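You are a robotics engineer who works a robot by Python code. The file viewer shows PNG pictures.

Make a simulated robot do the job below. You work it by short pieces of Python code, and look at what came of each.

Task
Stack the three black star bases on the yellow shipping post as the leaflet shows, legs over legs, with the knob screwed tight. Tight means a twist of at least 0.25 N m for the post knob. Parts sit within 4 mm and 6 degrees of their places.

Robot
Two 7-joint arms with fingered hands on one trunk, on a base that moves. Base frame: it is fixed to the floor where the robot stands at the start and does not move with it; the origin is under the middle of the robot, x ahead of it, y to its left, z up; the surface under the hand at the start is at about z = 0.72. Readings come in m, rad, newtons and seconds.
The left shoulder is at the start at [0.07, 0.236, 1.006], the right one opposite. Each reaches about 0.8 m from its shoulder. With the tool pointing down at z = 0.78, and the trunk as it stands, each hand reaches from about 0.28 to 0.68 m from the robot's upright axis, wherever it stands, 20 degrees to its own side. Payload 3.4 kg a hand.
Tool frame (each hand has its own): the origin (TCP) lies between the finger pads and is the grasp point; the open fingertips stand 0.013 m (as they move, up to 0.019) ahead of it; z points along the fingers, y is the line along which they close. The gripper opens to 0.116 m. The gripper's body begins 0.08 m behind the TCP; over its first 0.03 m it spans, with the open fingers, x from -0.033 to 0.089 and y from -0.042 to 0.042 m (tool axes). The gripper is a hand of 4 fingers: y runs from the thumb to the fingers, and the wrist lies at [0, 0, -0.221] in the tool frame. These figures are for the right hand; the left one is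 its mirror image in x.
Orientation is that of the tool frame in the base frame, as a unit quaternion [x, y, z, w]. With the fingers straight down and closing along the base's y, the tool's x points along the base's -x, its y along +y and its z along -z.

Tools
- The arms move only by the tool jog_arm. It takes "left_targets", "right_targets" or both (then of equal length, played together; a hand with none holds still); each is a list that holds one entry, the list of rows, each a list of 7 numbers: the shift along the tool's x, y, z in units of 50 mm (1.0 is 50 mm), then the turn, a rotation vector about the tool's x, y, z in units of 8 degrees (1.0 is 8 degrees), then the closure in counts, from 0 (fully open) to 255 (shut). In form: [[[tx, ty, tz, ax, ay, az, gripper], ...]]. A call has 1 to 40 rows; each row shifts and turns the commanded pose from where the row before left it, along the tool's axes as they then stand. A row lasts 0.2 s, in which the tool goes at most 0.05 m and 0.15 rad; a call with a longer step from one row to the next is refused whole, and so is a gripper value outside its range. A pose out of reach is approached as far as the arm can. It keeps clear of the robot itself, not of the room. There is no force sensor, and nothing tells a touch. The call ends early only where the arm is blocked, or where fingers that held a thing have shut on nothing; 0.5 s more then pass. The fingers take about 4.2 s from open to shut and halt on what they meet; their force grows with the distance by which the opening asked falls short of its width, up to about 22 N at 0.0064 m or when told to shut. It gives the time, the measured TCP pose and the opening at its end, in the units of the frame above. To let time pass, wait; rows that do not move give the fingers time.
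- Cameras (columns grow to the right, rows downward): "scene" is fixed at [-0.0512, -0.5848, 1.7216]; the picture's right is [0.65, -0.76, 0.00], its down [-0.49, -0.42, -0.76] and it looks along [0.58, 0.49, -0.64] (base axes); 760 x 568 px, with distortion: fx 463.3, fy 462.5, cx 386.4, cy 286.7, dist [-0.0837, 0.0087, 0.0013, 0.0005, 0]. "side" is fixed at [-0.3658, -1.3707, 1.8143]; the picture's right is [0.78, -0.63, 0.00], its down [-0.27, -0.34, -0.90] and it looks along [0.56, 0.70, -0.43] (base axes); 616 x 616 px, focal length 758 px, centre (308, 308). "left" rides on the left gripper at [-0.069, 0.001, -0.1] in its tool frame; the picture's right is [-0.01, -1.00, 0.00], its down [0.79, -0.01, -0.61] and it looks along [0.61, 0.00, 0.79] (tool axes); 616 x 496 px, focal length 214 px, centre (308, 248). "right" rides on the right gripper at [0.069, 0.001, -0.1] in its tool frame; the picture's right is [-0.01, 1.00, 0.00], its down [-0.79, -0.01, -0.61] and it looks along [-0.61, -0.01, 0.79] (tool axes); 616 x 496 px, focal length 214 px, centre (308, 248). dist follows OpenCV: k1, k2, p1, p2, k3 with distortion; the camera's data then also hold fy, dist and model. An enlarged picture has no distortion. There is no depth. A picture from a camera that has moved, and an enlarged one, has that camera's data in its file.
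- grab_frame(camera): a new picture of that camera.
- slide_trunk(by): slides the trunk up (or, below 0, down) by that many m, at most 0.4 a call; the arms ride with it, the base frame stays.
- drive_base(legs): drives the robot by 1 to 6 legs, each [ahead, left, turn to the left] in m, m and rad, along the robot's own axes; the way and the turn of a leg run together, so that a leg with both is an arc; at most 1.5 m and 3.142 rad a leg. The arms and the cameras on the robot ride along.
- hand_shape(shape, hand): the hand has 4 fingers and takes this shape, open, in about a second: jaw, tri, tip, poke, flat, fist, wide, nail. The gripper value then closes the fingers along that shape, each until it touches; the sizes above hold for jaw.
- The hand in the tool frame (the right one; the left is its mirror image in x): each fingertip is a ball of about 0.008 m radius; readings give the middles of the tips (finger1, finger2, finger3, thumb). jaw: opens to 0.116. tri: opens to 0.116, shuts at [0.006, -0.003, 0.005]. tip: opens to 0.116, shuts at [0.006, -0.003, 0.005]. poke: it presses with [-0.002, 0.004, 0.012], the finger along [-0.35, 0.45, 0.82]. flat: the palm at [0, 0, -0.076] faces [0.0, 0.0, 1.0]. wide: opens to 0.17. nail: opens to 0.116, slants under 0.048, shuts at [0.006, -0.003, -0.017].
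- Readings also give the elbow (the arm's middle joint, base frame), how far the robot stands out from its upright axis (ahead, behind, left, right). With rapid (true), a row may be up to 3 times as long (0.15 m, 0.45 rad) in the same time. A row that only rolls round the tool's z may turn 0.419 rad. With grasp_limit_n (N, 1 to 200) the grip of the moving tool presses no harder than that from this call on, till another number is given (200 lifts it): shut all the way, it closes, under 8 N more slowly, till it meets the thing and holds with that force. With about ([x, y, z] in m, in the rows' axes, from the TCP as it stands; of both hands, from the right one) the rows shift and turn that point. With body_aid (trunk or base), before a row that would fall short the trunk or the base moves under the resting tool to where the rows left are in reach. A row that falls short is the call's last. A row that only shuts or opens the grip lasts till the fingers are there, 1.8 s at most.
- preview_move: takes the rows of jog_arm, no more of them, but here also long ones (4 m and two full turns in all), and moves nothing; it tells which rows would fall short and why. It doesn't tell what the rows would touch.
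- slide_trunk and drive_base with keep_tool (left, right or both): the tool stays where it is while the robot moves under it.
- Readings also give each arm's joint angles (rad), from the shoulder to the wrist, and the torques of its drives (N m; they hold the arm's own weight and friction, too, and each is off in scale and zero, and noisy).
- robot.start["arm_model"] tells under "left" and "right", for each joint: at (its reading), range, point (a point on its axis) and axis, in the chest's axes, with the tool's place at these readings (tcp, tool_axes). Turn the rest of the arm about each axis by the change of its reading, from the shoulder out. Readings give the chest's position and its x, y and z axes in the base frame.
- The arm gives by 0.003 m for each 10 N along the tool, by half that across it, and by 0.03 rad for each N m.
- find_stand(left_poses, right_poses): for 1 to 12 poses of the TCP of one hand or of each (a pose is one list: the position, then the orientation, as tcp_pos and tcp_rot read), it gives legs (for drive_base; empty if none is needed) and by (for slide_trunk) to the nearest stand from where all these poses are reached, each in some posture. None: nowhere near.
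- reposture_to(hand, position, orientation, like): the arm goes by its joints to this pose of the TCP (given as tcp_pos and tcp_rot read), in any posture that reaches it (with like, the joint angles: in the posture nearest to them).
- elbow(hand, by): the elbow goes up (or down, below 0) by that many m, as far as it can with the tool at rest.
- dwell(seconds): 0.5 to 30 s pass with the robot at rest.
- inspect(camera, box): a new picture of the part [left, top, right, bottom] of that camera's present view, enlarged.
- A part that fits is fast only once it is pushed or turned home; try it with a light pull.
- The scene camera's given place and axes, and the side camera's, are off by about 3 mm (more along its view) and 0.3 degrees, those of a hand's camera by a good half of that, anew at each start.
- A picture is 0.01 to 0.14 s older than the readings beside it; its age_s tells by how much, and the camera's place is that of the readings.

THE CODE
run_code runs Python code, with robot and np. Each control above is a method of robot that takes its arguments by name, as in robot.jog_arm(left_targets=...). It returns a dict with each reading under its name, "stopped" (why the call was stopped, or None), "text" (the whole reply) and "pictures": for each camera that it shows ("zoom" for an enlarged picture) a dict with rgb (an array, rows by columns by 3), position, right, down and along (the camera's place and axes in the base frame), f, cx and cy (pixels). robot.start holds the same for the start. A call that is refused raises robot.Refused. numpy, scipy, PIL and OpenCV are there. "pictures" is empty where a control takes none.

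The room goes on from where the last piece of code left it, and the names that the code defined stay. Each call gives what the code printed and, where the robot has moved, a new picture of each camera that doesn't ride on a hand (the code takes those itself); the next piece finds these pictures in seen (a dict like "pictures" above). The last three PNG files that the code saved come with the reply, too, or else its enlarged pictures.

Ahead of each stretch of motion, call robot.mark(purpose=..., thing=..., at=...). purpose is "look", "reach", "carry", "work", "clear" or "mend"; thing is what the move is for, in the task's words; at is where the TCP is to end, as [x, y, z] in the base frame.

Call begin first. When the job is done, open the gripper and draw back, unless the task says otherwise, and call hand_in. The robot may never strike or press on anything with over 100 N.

Request:
begin()

```text
The code runs in /workdir/runs/start0.
t: 0.0
left_tcp_pos: [0.3701, 0.4342, 1.153]
left_tcp_rot: [-0.001, 1.0, -0.001, 0.0]
left_finger_gap: 0.1156
left_shape: jaw
left_fingertips: [[-0.0193, 0.0658, 0.0051], [0.0192, 0.0658, 0.0055], [0.0188, -0.0659, 0.0054], [-0.019, -0.0662, 0.0051]]
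left_joint angles: [-0.026, 2.492, 0.248, 1.166, -0.714, 2.011, -1.637]
left_joint torques: [5.88, 6.92, 3.6, -3.4, 0.0, -0.02, -0.11]
left_elbow: [0.1019, 0.393, 1.228]
right_tcp_pos: [0.4726, -0.0059, 1.1194]
right_tcp_rot: [0.0, 1.0, 0.0, 0.0]
right_finger_gap: 0.1161
right_shape: jaw
right_fingertips: [[0.0191, 0.0664, 0.0045], [-0.0197, 0.0656, 0.0052], [-0.0191, -0.0652, 0.0047], [0.0185, -0.0665, 0.0049]]
right_joint angles: [2.379, -0.126, -1.909, 0.579, 2.382, -2.009, -0.819]
right_joint torques: [10.5, 3.34, 0.94, -2.51, -0.07, 0.05, -0.07]
right_elbow: [0.2601, -0.1745, 1.1948]
trunk travel left (down, up): [-0.512, 0.428]
robot x, y, heading: [0.0024, 0.0028, 0.001]
stands out: [0.523, 0.263, 0.51, 0.293]
chest position: [0.0032, 0.0012, 1.0055]
chest axes: [[1.0, 0.0, -0.0023], [0.0, 1.0, -0.0015], [0.0023, 0.0015, 1.0]]
at 0 s; pictures: scene, side
```

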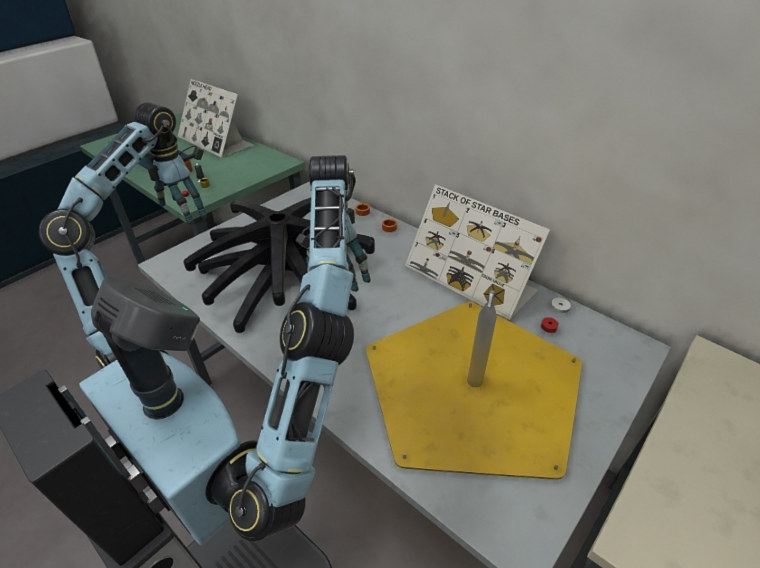

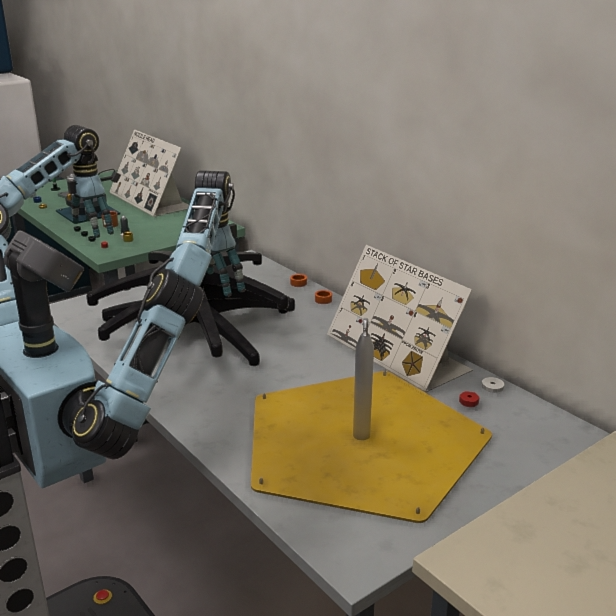

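```python
from PIL import Image
import cv2
def save(p,name):
    Image.fromarray(np.asarray(p['rgb']).astype(np.uint8)).save(name)
r=robot.inspect(camera='scene',box=[400,175,555,325]); save(r['pictures']['zoom'],'a.png'); print(r['text']); print(r['pictures']['zoom']['rgb'].shape)
r=robot.inspect(camera='side',box=[322,238,480,396]); save(r['pictures']['zoom'],'b.png')
print(robot.start.keys())
print(robot.start['arm_model'])
```

```text
3.73 times; it has an f, cx and cy of its own
(568, 760, 3)
dict_keys(['stopped', 'text', 't', 'left_tcp_pos', 'left_tcp_rot', 'left_finger_gap', 'left_shape', 'left_fingertips', 'left_joint angles', 'left_joint torques', 'left_elbow', 'right_tcp_pos', 'right_tcp_rot', 'right_finger_gap', 'right_shape', 'right_fingertips', 'right_joint angles', 'right_joint torques', 'right_elbow', 'trunk travel left (down, up)', 'robot x, y, heading', 'stands out', 'chest position', 'chest axes', 'pictures', 'arm_model'])
{'left': {'at': [-0.02548, 2.49268, 0.24731, 1.16536, -0.71436, 2.01097, -1.63642], 'range': [[-1.15192, 2.96706], [-0.40143, 2.56563], [-2.56563, 2.56563], [0.03491, 2.51327], [-2.86234, 2.86234], [-2.00713, 2.00713], [-3.00197, 3.00197]], 'point': [[0.0677, 0.1677, 0.0005], [0.0677, 0.2346, 0.0006], [0.0692, 0.2841, 0.066], [0.1007, 0.394, 0.2223], [0.1777, 0.4178, 0.2836], [0.3637, 0.4298, 0.3722], [0.3639, 0.4299, 0.3172]], 'axis': [[0.0, -1.0, -0.0015], [0.9997, 0.0, -0.0232], [-0.0185, -0.6031, -0.7974], [0.2312, 0.7734, -0.5903], [-0.9011, -0.0585, -0.4296], [-0.0656, 0.9978, 0.0018], [-0.0037, -0.002, 1.0]], 'slides': [False, False, False, False, False, False, False], 'tcp': [0.3645, 0.4303, 0.1508], 'tool_axes': [[-1.0, -0.0001, -0.0037], [-0.0001, 1.0, 0.002], [0.0037, 0.002, -1.0]]}, 'right': {'at': [2.37836, -0.12636, -1.90922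, 0.58015, 2.38272, -2.00818, -0.81769], 'range': [[-1.15192, 2.96706], [-0.40143, 2.56563], [-2.56563, 2.56563], [0.03491, 2.51327], [-2.86234, 2.86234], [-2.00713, 2.00713], [-3.00197, 3.00197]], 'point': [[0.0677, -0.1707, 0.0], [0.0677, -0.2376, -0.0001], [0.1239, -0.2273, 0.0589], [0.2594, -0.1765, 0.1874], [0.3303, -0.137, 0.2479], [0.4663, -0.0095, 0.3365], [0.4666, -0.0093, 0.2815]], 'axis': [[0.0, -1.0, -0.0015], [0.7242, 0.001, -0.6896], [0.6841, 0.125, 0.7186], [-0.712, 0.3284, 0.6206], [0.659, 0.6178, 0.4291], [0.6835, -0.7299, 0.0012], [0.0053, 0.0032, -1.0]], 'slides': [False, False, False, False, False, False, False], 'tcp': [0.4675, -0.0088, 0.1151], 'tool_axes': [[-1.0, 0.0005, -0.0053], [0.0005, 1.0, 0.0032], [0.0053, 0.0032, -1.0]]}}
at 0 s; pictures: a.png, b.png
```

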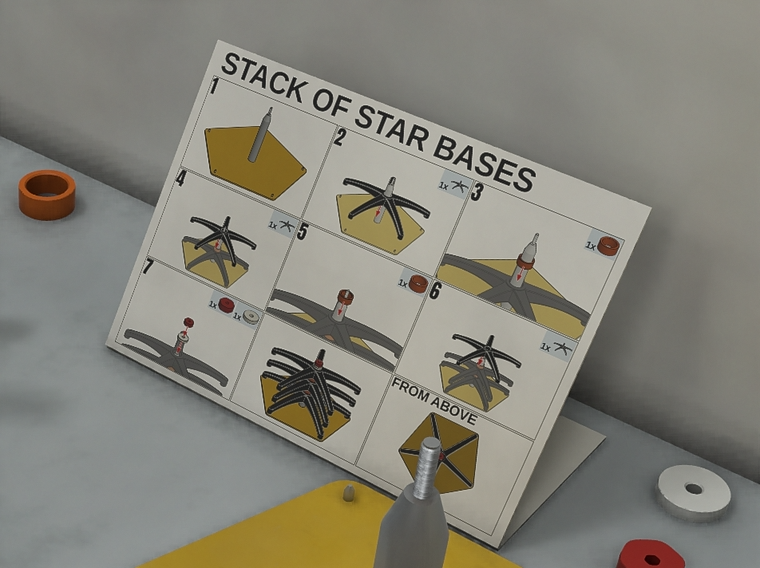

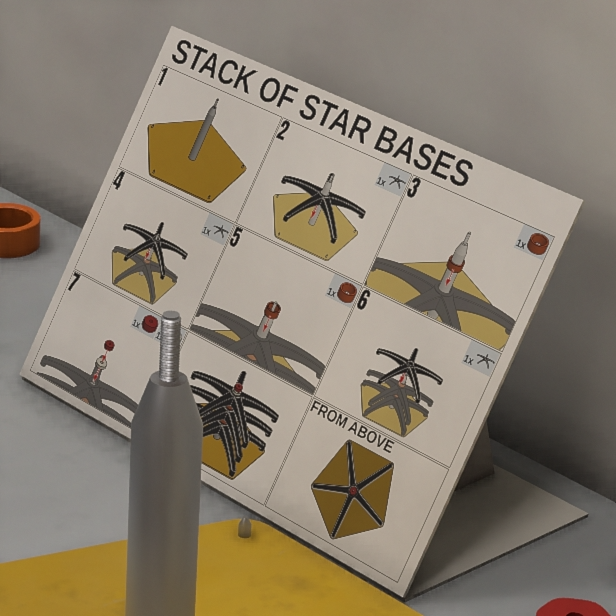

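```python
def zoom(cam,box,name=None):
    r=robot.inspect(camera=cam,box=box); p=r['pictures']['zoom']
    if name: save(p,name)
    return p
z1=zoom('scene',[405,235,490,300],'a.png')
z2=zoom('scene',[170,180,400,345],'b.png')
z3=zoom('side',[75,190,315,390],'c.png')
```

```text
at 0 s; pictures: a.png, b.png, c.png
```

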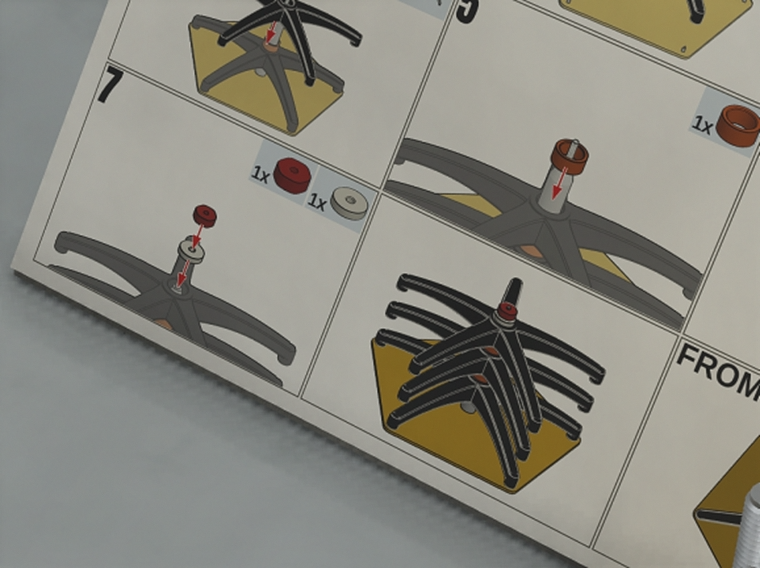

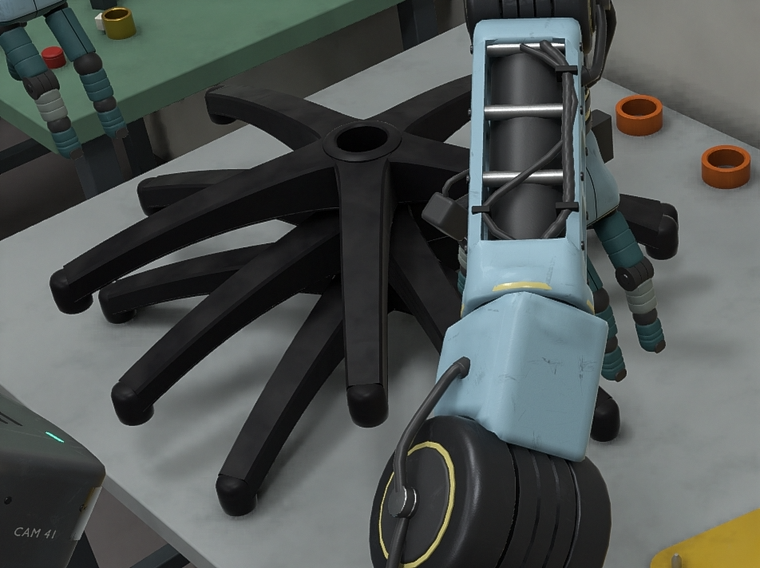

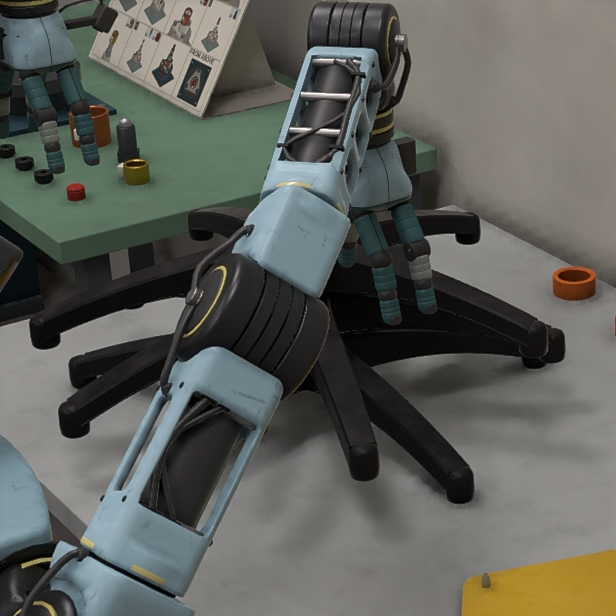

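```python
L0=robot.grab_frame(camera='left')['pictures']['left']; save(L0,'a.png')
R0=robot.grab_frame(camera='right')['pictures']['right']; save(R0,'b.png')
for p in (L0,R0): print({k:v for k,v in p.items() if k!='rgb'})
S0=robot.start['pictures']['scene'];D0=robot.start['pictures']['side']
for p in (S0,D0): print({k:v for k,v in p.items() if k!='rgb'})
```

```text
{'position': array([0.4389, 0.436 , 1.2537]), 'right': array([ 0.0079, -1.    ,  0.0025]), 'down': array([-0.7944, -0.0048,  0.6074]), 'along': array([-0.6074, -0.0068, -0.7944]), 'f': 214.0, 'cx': 308.0, 'cy': 248.0, 'age_s': 0.044}
{'position': array([ 0.4036, -0.0048,  1.2187]), 'right': array([ 0.0102,  1.    , -0.0019]), 'down': array([ 0.7944, -0.007 ,  0.6074]), 'along': array([ 0.6074, -0.0076, -0.7944]), 'f': 214.0, 'cx': 308.0, 'cy': 248.0, 'age_s': 0.018}
{'position': array([-0.0512, -0.5848,  1.7216]), 'right': array([ 0.6451, -0.7641,  0.    ]), 'down': array([-0.4925, -0.4158, -0.7646]), 'along': array([ 0.5842,  0.4932, -0.6445]), 'f': 463.3, 'cx': 386.4, 'cy': 286.7, 'fy': 462.5, 'dist': array([-0.0837,  0.0087,  0.0013,  0.0005,  0.    ]), 'model': 'radial', 'age_s': 0.049}
{'position': array([-0.3658, -1.3707,  1.8143]), 'right': array([ 0.7797, -0.6262,  0.    ]), 'down': array([-0.2719, -0.3385, -0.9008]), 'along': array([ 0.5641,  0.7023, -0.4342]), 'f': 757.5, 'cx': 308.0, 'cy': 308.0, 'age_s': 0.042}
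at 0 s; pictures: a.png, b.png
```

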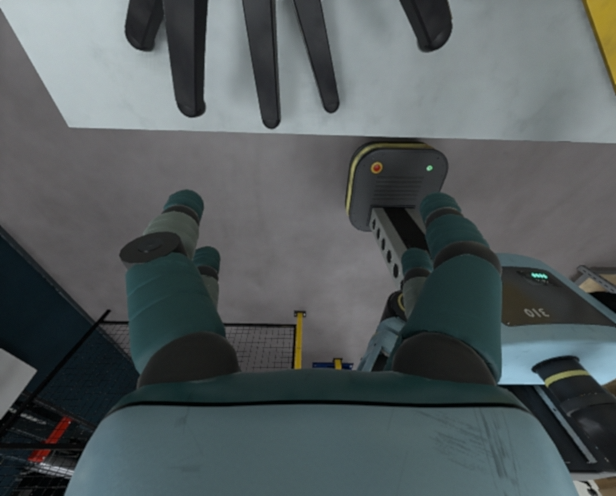

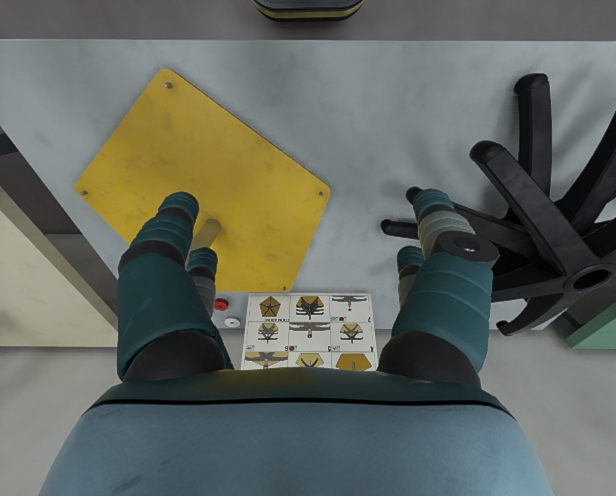

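```python
from scipy.spatial.transform import Rotation as Rot
from scipy.optimize import least_squares
def Rcam(p): return np.array([p['right'],p['down'],p['along']],float)
def Kof(p): return np.array([[p['f'],0,p['cx']],[0,p.get('fy',p['f']),p['cy']],[0,0,1.]])
def ray(p,uv):
    d=p.get('dist',None)
    if d is not None:
        xy=cv2.undistortPoints(np.array([[uv]],float),Kof(p),np.array(d,float))[0,0]
    else:
        xy=[(uv[0]-p['cx'])/p['f'],(uv[1]-p['cy'])/p.get('fy',p['f'])]
    v=Rcam(p).T@np.array([xy[0],xy[1],1.]); return np.array(p['position'],float),v/np.linalg.norm(v)
def proj(p,X):
    X=np.atleast_2d(np.array(X,float)); c=(X-p['position'])@Rcam(p).T
    d=p.get('dist',None)
    if d is not None:
        return cv2.projectPoints(c,np.zeros(3),np.zeros(3),Kof(p),np.array(d,float))[0][:,0]
    return np.c_[c[:,0]/c[:,2]*p['f']+p['cx'],c[:,1]/c[:,2]*p.get('fy',p['f'])+p['cy']]
def onz(p,uv,z):
    o,v=ray(p,uv); return o+v*(z-o[2])/v[2]
def tri(obs):
    A=np.zeros((3,3));b=np.zeros(3);rs=[]
    for p,uv in obs:
        o,v=ray(p,uv);M=np.eye(3)-np.outer(v,v);A+=M;b+=M@o;rs.append((o,M))
    X=np.linalg.solve(A,b); return X,[round(float(np.linalg.norm(M@(X-o)))*1000,1) for o,M in rs]
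np.set_printoptions(precision=4,suppress=True,linewidth=160)
zs=zoom('scene',[355,280,595,490],'a.png')
zd=zoom('side',[240,290,510,540],'b.png')
for p in (zs,zd): print({k:v for k,v in p.items() if k!='rgb'})
```

```text
{'position': array([-0.0512, -0.5848,  1.7216]), 'right': array([ 0.6451, -0.7641,  0.    ]), 'down': array([-0.4925, -0.4158, -0.7646]), 'along': array([ 0.5842,  0.4932, -0.6445]), 'f': 1213.4, 'cx': 139.7, 'cy': 18.0, 'age_s': 0.049}
{'position': array([-0.3658, -1.3707,  1.8143]), 'right': array([ 0.7797, -0.6262,  0.    ]), 'down': array([-0.2719, -0.3385, -0.9008]), 'along': array([ 0.5641,  0.7023, -0.4342]), 'f': 1728.1, 'cx': 155.1, 'cy': 63.9, 'age_s': 0.042}
at 0 s; pictures: a.png, b.png
```

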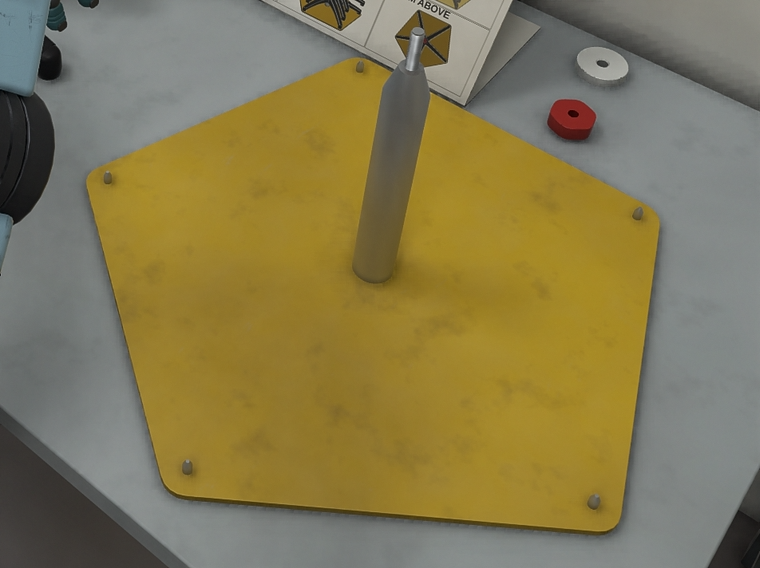

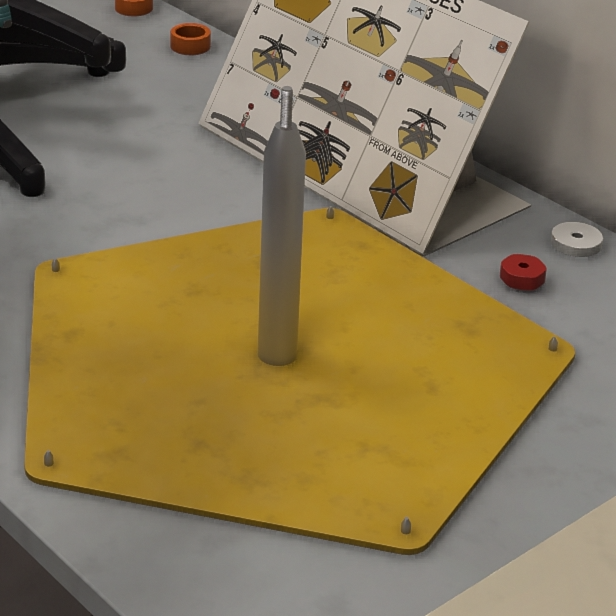

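```python
pts={'pinA':((108,178),(56,266)),'pinB':((360,67),(330,213)),'pinC':((638,214),(553,344)),'pinD':((594,502),(406,526)),'pinE':((187,467),(48,459)),
'top':((417,31),(286,89)),'knob':((573,113),(523,265)),'washer':((602,63),(577,235))}
P={}
for k,(a,b) in pts.items():
    X,e=tri([(zs,a),(zd,b)]);P[k]=X;print(k,X,e)
CAM={'scene':S0,'side':D0}
def zoom_at(cam,X,half,name=None,base=None):
    p=base if base is not None else CAM[cam]
    uv=proj(p,X)[0]; H,W=p['rgb'].shape[:2]
    hx=half*W/H
    box=[uv[0]-hx,uv[1]-half,uv[0]+hx,uv[1]+half]
    box=[int(round(max(0,box[0]))),int(round(max(0,box[1]))),int(round(min(W,box[2]))),int(round(min(H,box[3])))]
    return zoom(cam,box,name)
za=zoom_at('scene',P['top']-[0,0,0.03],35,'a.png')
zb=zoom_at('side',P['top']-[0,0,0.03],35,'b.png')
zc=zoom_at('scene',(P['knob']+P['washer'])/2,30,'c.png')
```

```text
pinA [0.6056 0.0172 0.7429] [2.6, 2.6]
pinB [ 0.9302 -0.0973  0.7461] [2.1, 2.1]
pinC [ 0.9267 -0.4418  0.7439] [1.3, 1.3]
pinD [ 0.5977 -0.5419  0.7403] [1.3, 1.3]
pinE [ 0.3984 -0.2565  0.7397] [2.5, 2.5]
top [ 0.6907 -0.2632  1.053 ] [1.5, 1.5]
knob [ 1.0134 -0.3264  0.7525] [2.1, 2.1]
washer [ 1.127  -0.3133  0.7426] [1.8, 1.8]
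at 0 s; pictures: a.png, b.png, c.png
```

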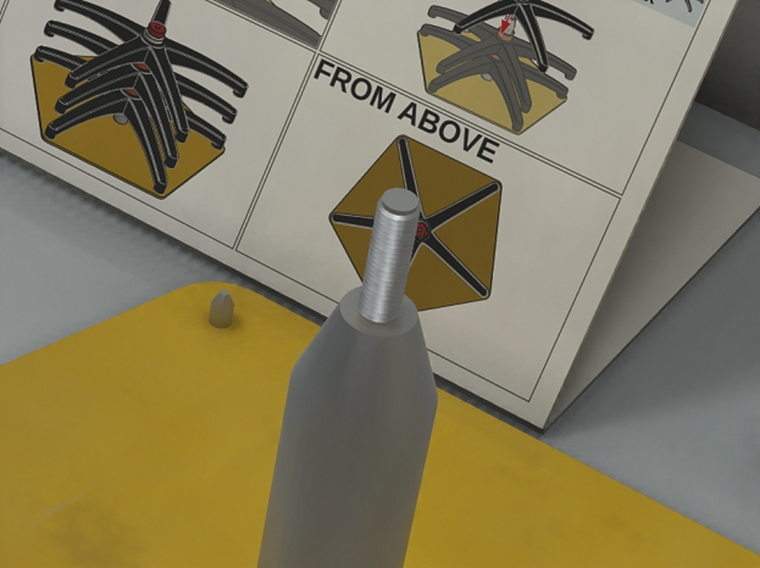

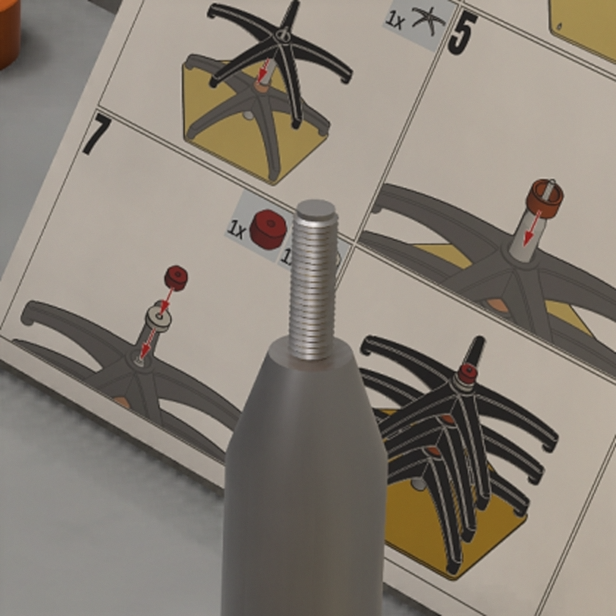

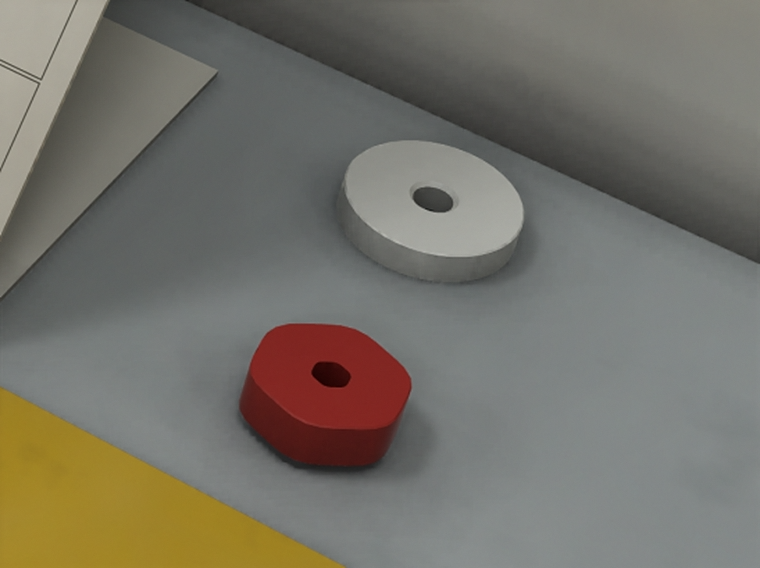

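```python
for nm,p,uv in [('R edge l',R0,(10,40)),('R edge r',R0,(600,42)),('L corner',L0,(69,126)),('L edge',L0,(600,142)),('sc near-left',S0,(139,264)),('sc far right',S0,(669,347)),('sd near right',D0,(352,603)),('sc back', S0,(530,282)),('sc back2', S0,(310,183)),
  ('beige',S0,(696,336)),('beige',S0,(590,553)),('beige',D0,(414,559))]:
    print(nm,onz(p,uv,0.72))
print(tri([(S0,(362,207)),(D0,(298,277))]),tri([(S0,(389,222)),(D0,(323,294))]))
print(tri([(S0,(590,553)),(D0,(414,559))]))
zoom('side',[0,220,260,616],'a.png');zoom('scene',[0,250,380,568],'b.png');zr=zoom('scene',[345,190,410,240],'c.png')
```

```text
R edge l [ 0.339  -0.5075  0.72  ]
R edge r [0.3518 0.4874 0.72  ]
L corner [0.3627 0.9554 0.72  ]
L edge [ 0.3396 -0.2331  0.72  ]
sc near-left [0.3716 0.9581 0.72  ]
sc far right [ 1.1884 -0.6438  0.72  ]
sd near right [ 0.3361 -0.6262  0.72  ]
sc back [ 1.1931 -0.1775  0.72  ]
sc back2 [1.1979 0.9314 0.72  ]
beige [ 1.293  -0.6994  0.72  ]
beige [ 0.4789 -0.6821  0.72  ]
beige [ 0.5051 -0.6202  0.72  ]
(array([1.1286, 0.5423, 0.7666]), [2.9, 2.9]) (array([1.1202, 0.3945, 0.758 ]), [4.3, 4.3])
(array([ 0.4389, -0.6751,  0.7999]), [2.1, 2.1])
at 0 s; pictures: a.png, b.png, c.png
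```

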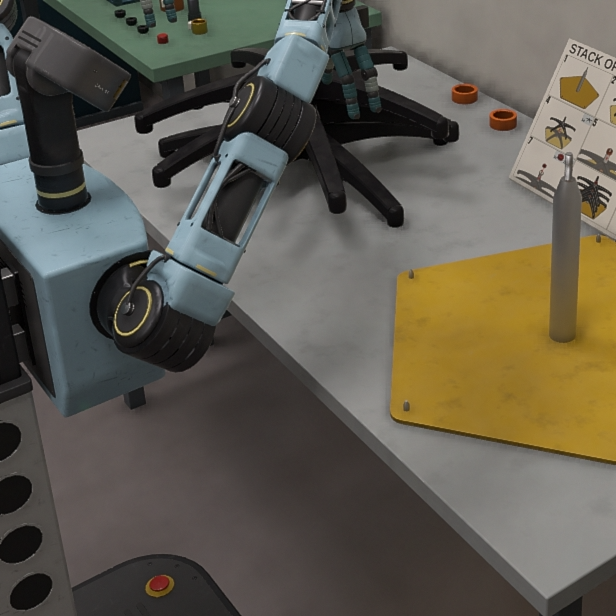

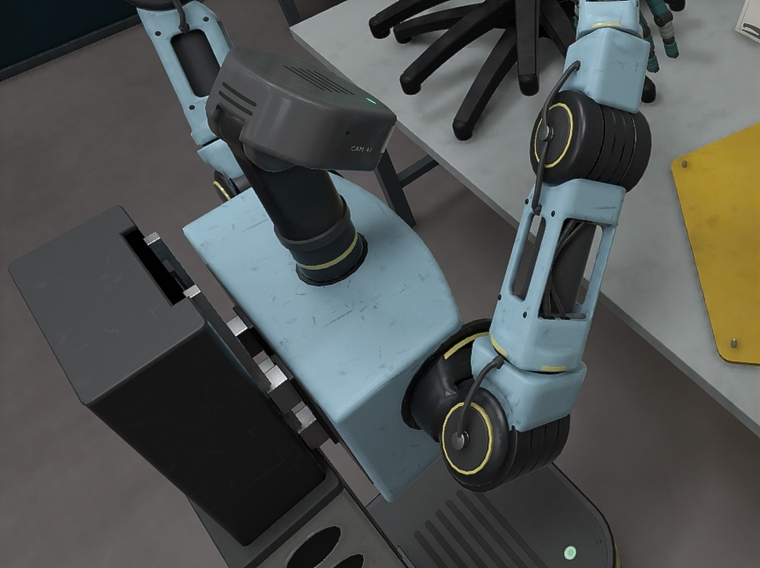

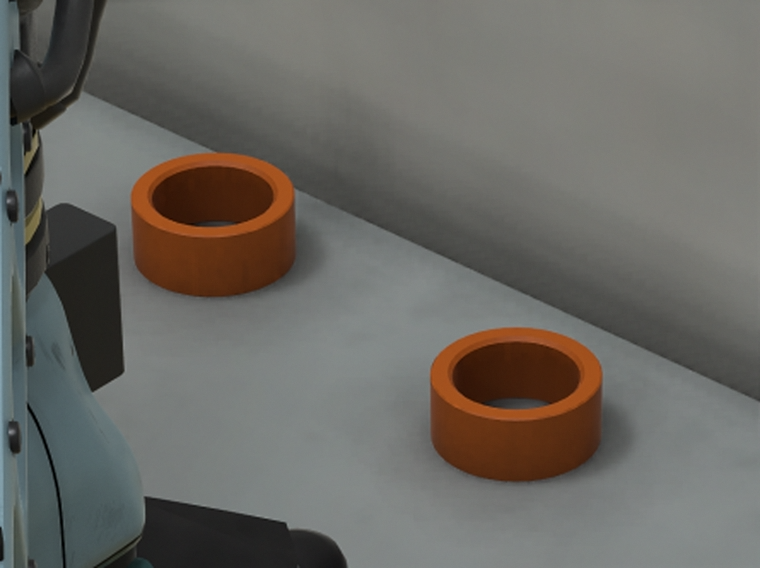

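```python
q1=zoom('scene',[175,195,295,285],'a.png')
q2=zoom('scene',[190,250,310,340],'b.png')
q3=zoom('right',[370,60,616,345],'c.png')
```

```text
at 0 s; pictures: a.png, b.png, c.png
```

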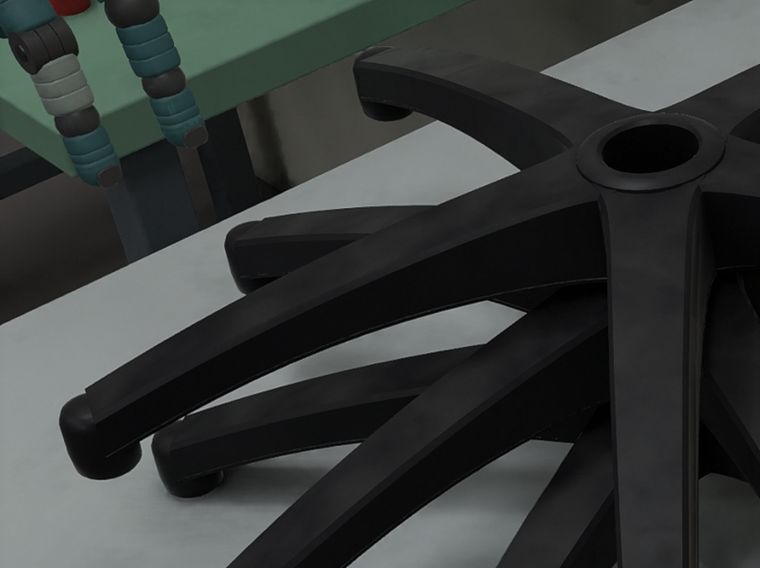

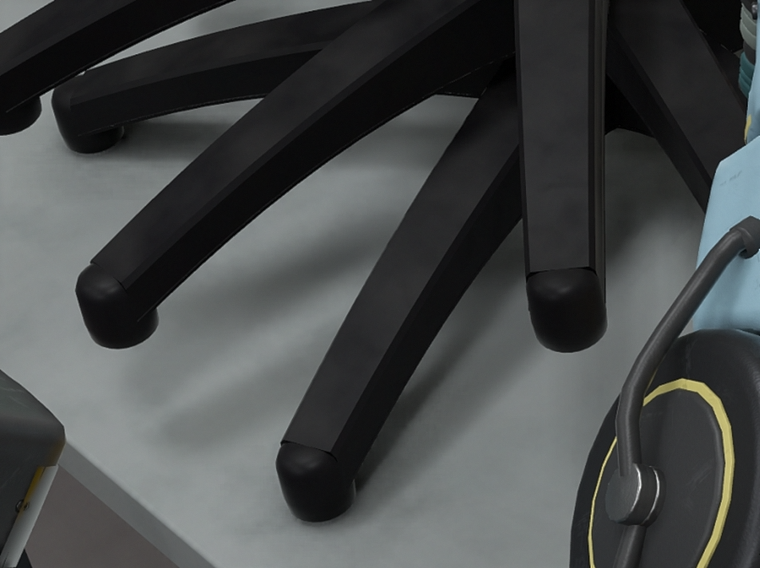

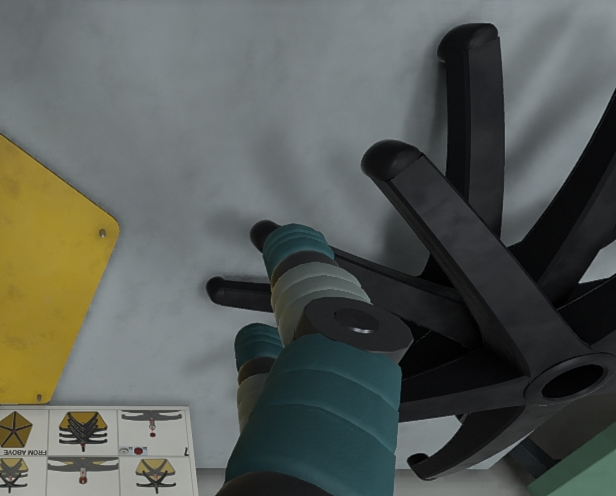

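```python
q4=zoom('side',[80,235,200,355],'a.png')
q5=zoom('side',[180,245,305,370],'b.png')
q6=zoom('left',[110,0,470,160],'c.png')
```

```text
at 0 s; pictures: a.png, b.png, c.png
```

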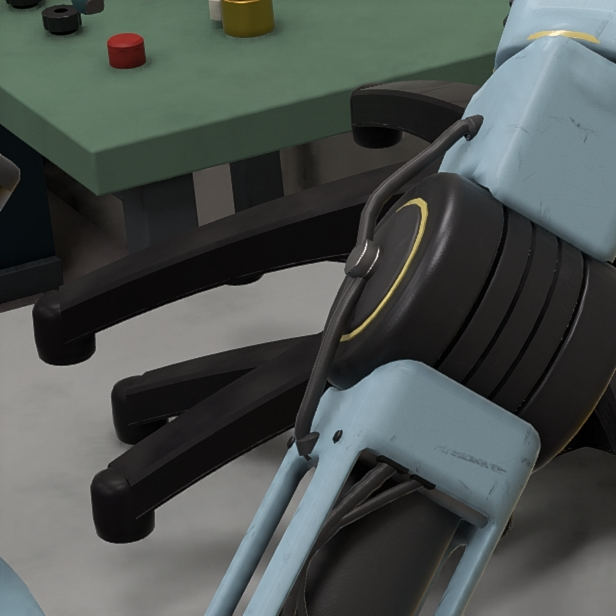

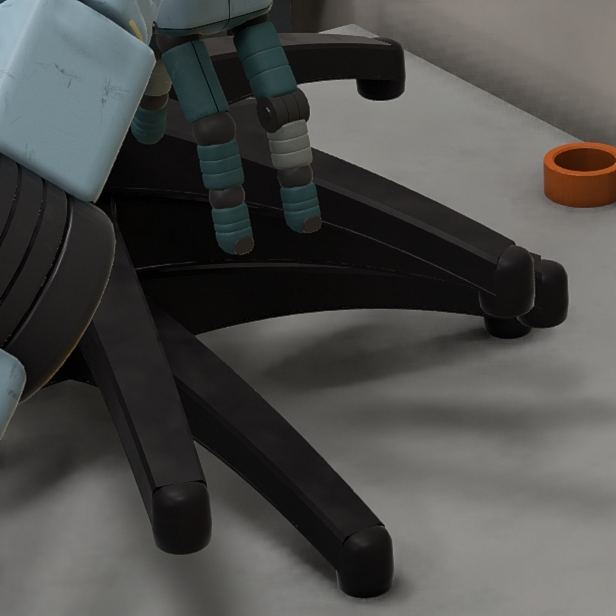

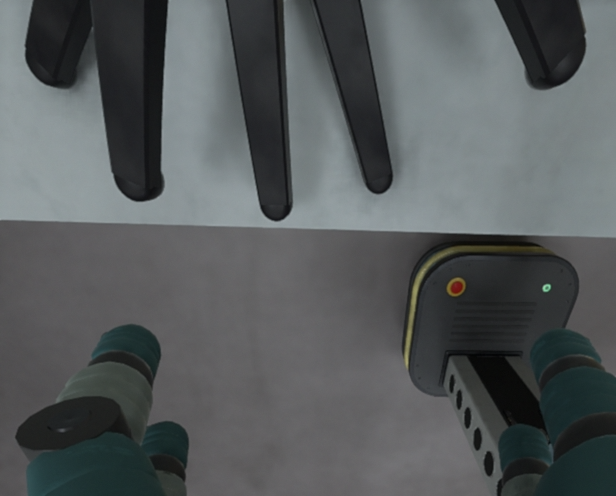

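```python
F={'T1':[(q1,(100,437)),(q4,(64,328)),(q6,(138,180))],
'T2':[(q2,(567,311)),(q5,(182,517)),(q6,(552,55)),(q3,(390,160))],
'T4':[(q5,(381,68)),(q3,(422,467))],
'T5':[(q1,(384,84)),(q4,(377,117))],
'hub':[(q1,(651,149)),(q3,(574,380))],
'M1':[(q2,(117,305)),(q4,(123,504)),(q6,(276,205))],
'B1':[(q1,(188,460)),(q4,(140,410)),(q6,(52,60))],
'B2':[(q2,(316,482)),(q6,(378,180))],
'X':[(q5,(365,562)),(q3,(265,235)),(z2,(603,415))],
'Y':[(q5,(541,293)),(q3,(220,290))],
}
for k,o in F.items():
    X,e=tri(o);P[k]=X;print(k,X,e)
h=P['hub']
for k in F:
    d=P[k]-h;print(k,np.hypot(d[0],d[1]).round(4),np.degrees(np.arctan2(d[1],d[0])).round(1),(np.degrees(np.arctan2(d[1],d[0]))%72).round(1))
c=np.mean([P['pin'+s] for s in 'ABCDE'],0);print(c)
for s in 'ABCDE':
    d=P['pin'+s]-c;print(s,np.hypot(d[0],d[1]).round(4),np.degrees(np.arctan2(d[1],d[0])).round(1),(np.degrees(np.arctan2(d[1],d[0]))%72).round(1))
```

```text
T1 [0.4128 0.6122 0.8634] [4.7, 4.0, 0.8]
T2 [0.5186 0.2578 0.8329] [33.0, 84.1, 20.2, 38.1]
T4 [0.9594 0.5466 0.8739] [0.3, 0.3]
T5 [0.7011 0.7714 0.8739] [3.8, 3.8]
hub [0.6675 0.465  0.9666] [2.7, 2.7]
M1 [0.3884 0.5001 0.8026] [4.9, 3.3, 1.6]
B1 [0.5004 0.7232 0.7412] [3.3, 6.6, 3.4]
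B2 [0.4087 0.3872 0.7382] [3.0, 3.0]
X [0.6609 0.1998 0.7576] [30.6, 64.5, 35.0]
Y [0.6611 0.0966 0.9315] [75.9, 75.9]
T1 0.2942 150.0 6.0
T2 0.2552 -125.7 18.3
T4 0.303 15.6 15.6
T5 0.3082 83.7 11.7
hub 0.0 0.0 0.0
M1 0.2813 172.8 28.8
B1 0.3075 122.9 50.9
B2 0.2703 -163.3 52.7
X 0.2653 -91.4 52.6
Y 0.3685 -91.0 53.0
[ 0.6917 -0.2641  0.7426]
A 0.2941 107.0 35.0
B 0.291 35.0 35.0
C 0.2946 -37.1 34.9
D 0.2933 -108.7 35.3
E 0.2934 178.5 34.5
at 0 s; pictures: none, as the robot has not moved
```

```python
from PIL import ImageDraw
def gam(p,g=0.55): return (255*(np.asarray(p['rgb'])/255.)**g).astype(np.uint8)
def overlay(p,items,name=None,g=0.6,lines=()):
    im=Image.fromarray(gam(p,g));d=ImageDraw.Draw(im)
    for lab,X,col in items:
        if (np.array(X)-p['position'])@p['along']<0.02: continue
        u,v=proj(p,X)[0];d.line([u-4,v,u+4,v],fill=col);d.line([u,v-4,u,v+4],fill=col);d.text((u+5,v+3),lab,fill=col)
    for Xs,col in lines:
        Xs=np.array(Xs)
        if ((Xs-p['position'])@p['along']).min()<0.02: continue
        d.line([tuple(x) for x in proj(p,Xs)],fill=col)
    if name: im.save(name)
    return im
def feet(c,a,z,R=0.293): return [np.array([c[0]+R*np.cos(np.radians(a+72*i)),c[1]+R*np.sin(np.radians(a+72*i)),z]) for i in range(5)]
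it=[]
for nm,a,z,col in (('T',10,0.868,'red'),('M',31,0.804,'yellow'),('B',54,0.74,'cyan')):
    it+=[(nm+str(i),X,col) for i,X in enumerate(feet((0.678,0.478),a,z))]
def mont(ims,name,cols=2):
    w=max(i.size[0] for i in ims);h=max(i.size[1] for i in ims);n=len(ims)
    M=Image.new('RGB',(w*min(cols,n),h*((n+cols-1)//cols)))
    for k,i in enumerate(ims): M.paste(i,((k%cols)*w,(k//cols)*h))
    M.save(name)
mont([overlay(p,it) for p in (z2,z3,q3,q6)],'a.png')
```

```text
at 0 s; pictures: a.png
```

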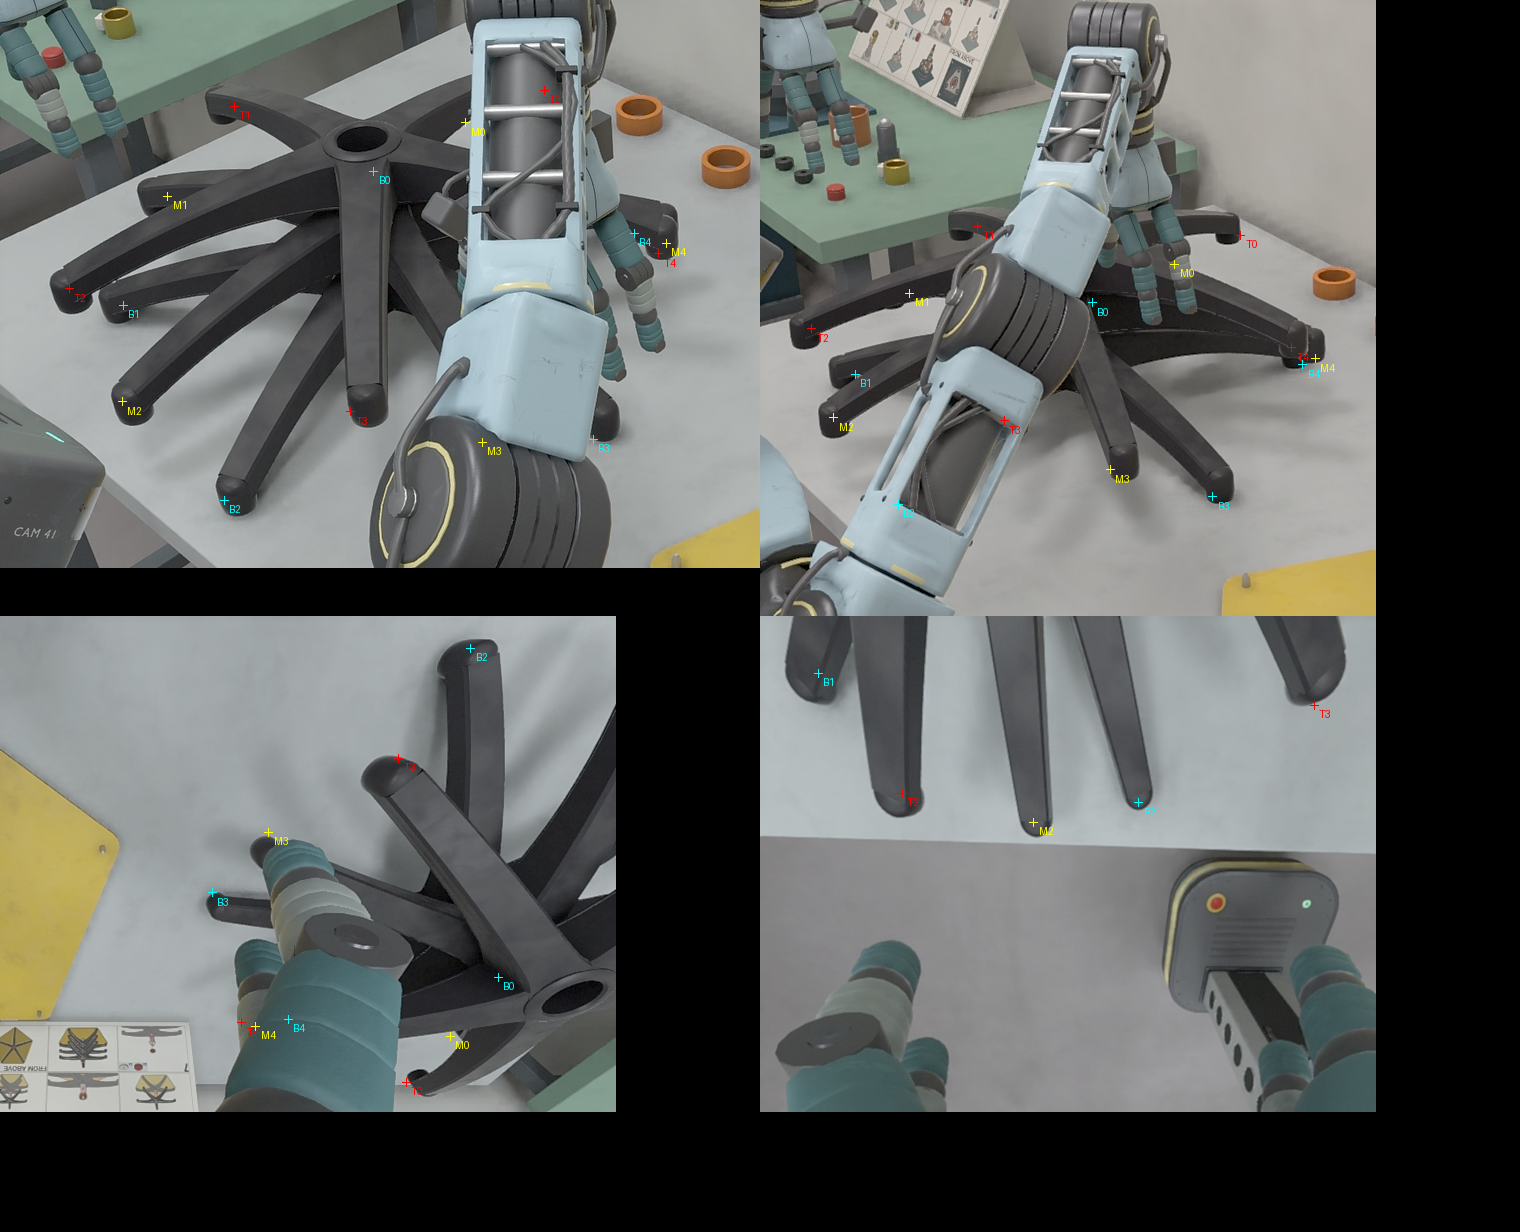

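```python
st=robot.start
def tips(st,h):
    R=Rot.from_quat(st[h+'_tcp_rot']);return np.array(st[h+'_tcp_pos'])+R.apply(np.array(st[h+'_fingertips']))
ims=[];FZ={}
for h in ('left','right'):
  for cam in ('scene','side'):
    p=zoom_at(cam,np.array(st[h+'_tcp_pos'])+[0,0,0.01],38);FZ[h,cam]=p
    ims.append(overlay(p,[(str(i),X,'red') for i,X in enumerate(tips(st,h))]))
mont(ims,'a.png')
r1=zoom('right',[60,55,210,215],'b.png');r2=zoom('right',[180,175,350,335],'c.png')
```

```text
at 0 s; pictures: a.png, b.png, c.png
```

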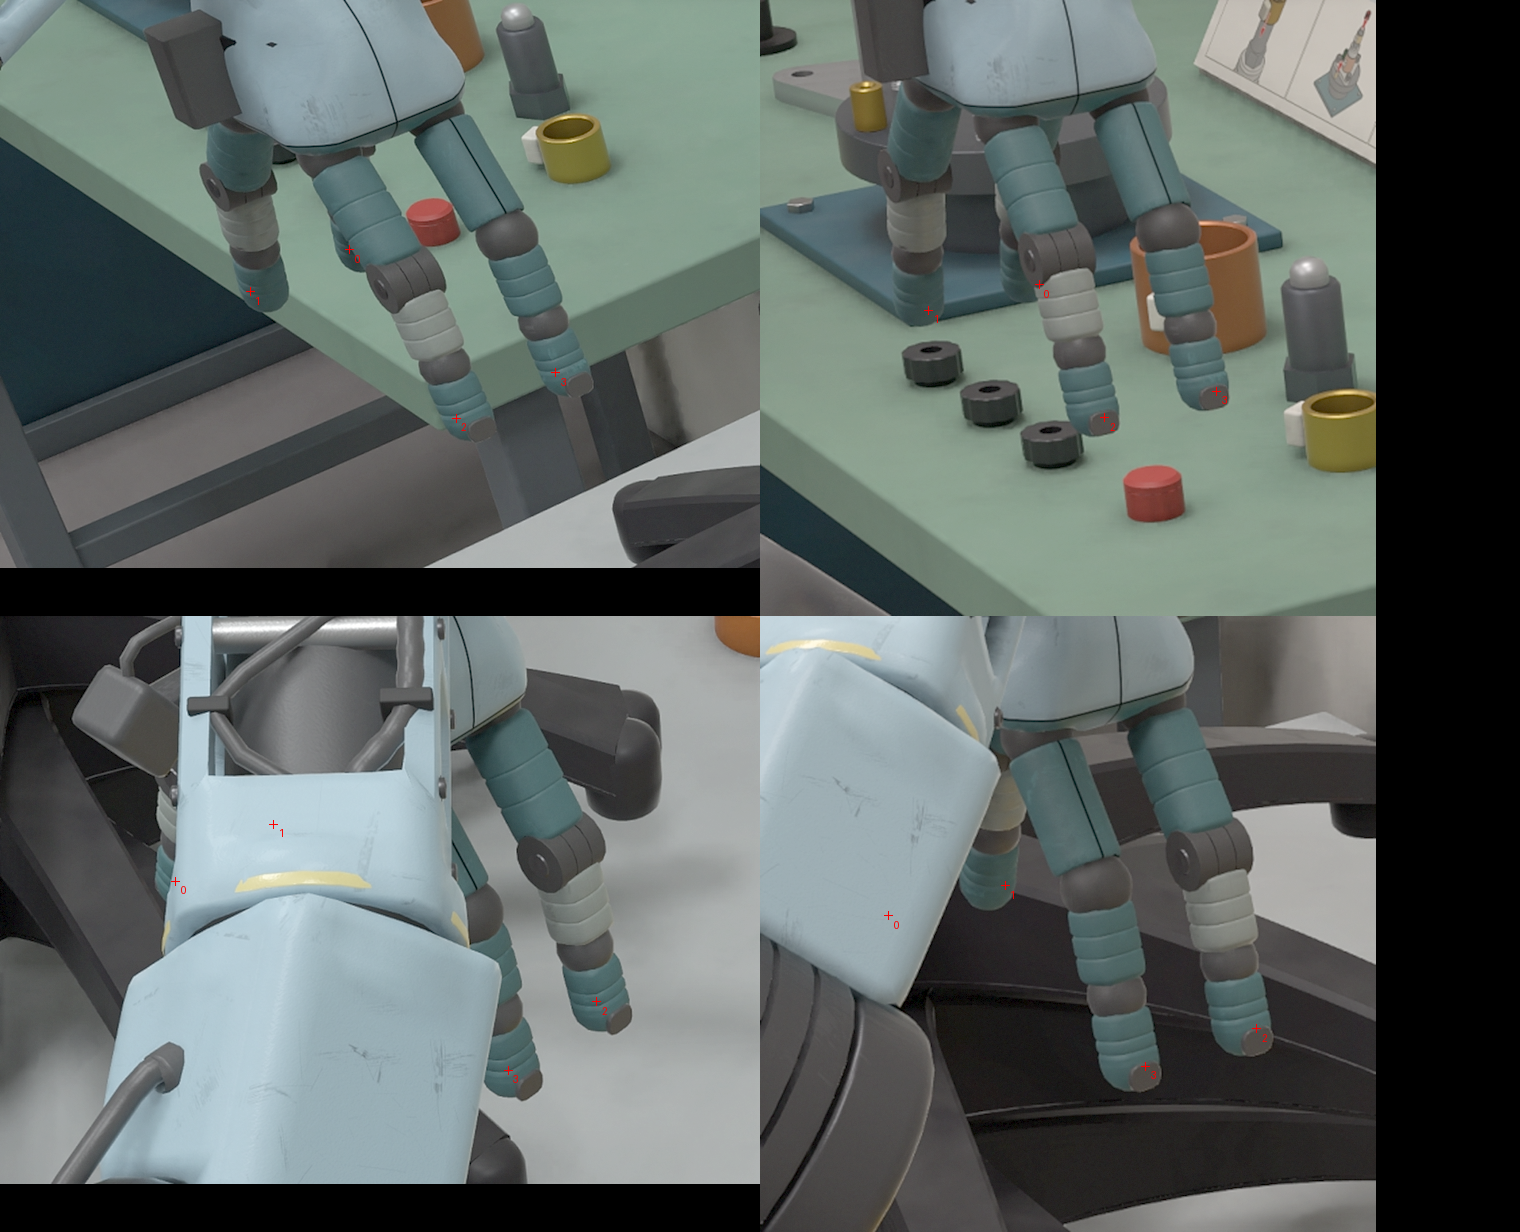

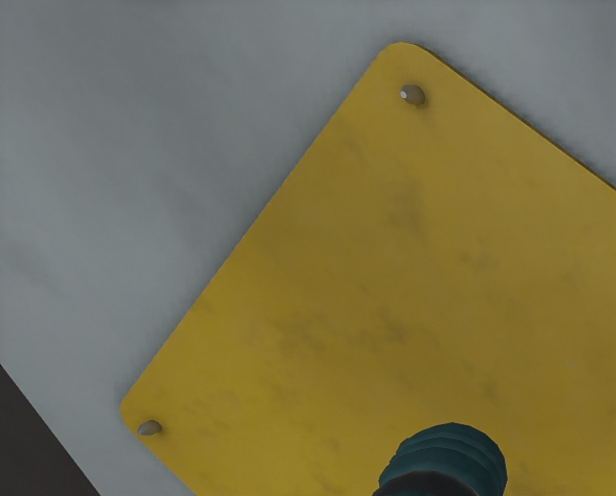

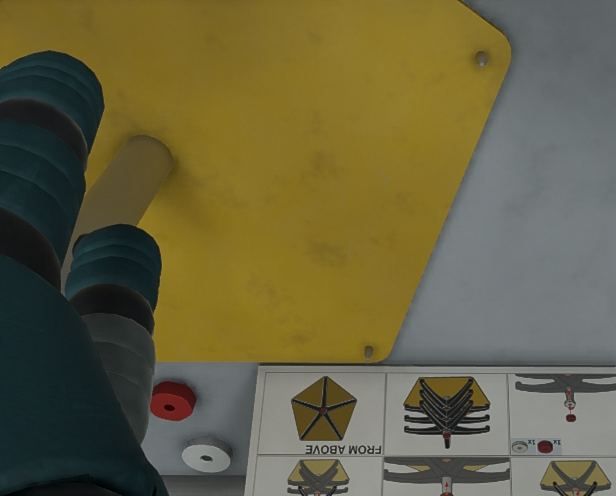

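```python
PZ={};ims=[]
def crop_im(p,X,half,scale,g=0.7):
    uv=proj(p,X)[0];u0=int(uv[0]-half);v0=int(uv[1]-half)
    im=Image.fromarray(gam(p,g)).crop((u0,v0,u0+2*half,v0+2*half)).resize((2*half*scale,)*2,Image.BICUBIC)
    q={k:v for k,v in p.items()};q['rgb']=np.array(im);q['f']=p['f']*scale;q['cx']=(p['cx']-u0)*scale;q['cy']=(p['cy']-v0)*scale
    return q
def grid(p,step=50,g=1.0):
    im=Image.fromarray(gam(p,g));d=ImageDraw.Draw(im);W,H=im.size
    for u in range(0,W,step):
        for v in range(0,H,step): d.point([(u,v),(u+1,v),(u,v+1),(u-1,v),(u,v-1)],fill='blue')
    return im
for cam in ('scene','side'):
    for s in 'ABCDE':
        p=zoom_at(cam,P['pin'+s],45);q=crop_im(p,P['pin'+s],50,3);PZ[cam,s]=q;ims.append(grid(q))
mont(ims,'a.png',cols=5)
zc2=zoom_at('side',(P['knob']+P['washer'])/2,35,'b.png')
zr2=zoom_at('side',[1.125,0.47,0.75],35,'c.png')
```

```text
at 0 s; pictures: a.png, b.png, c.png
```

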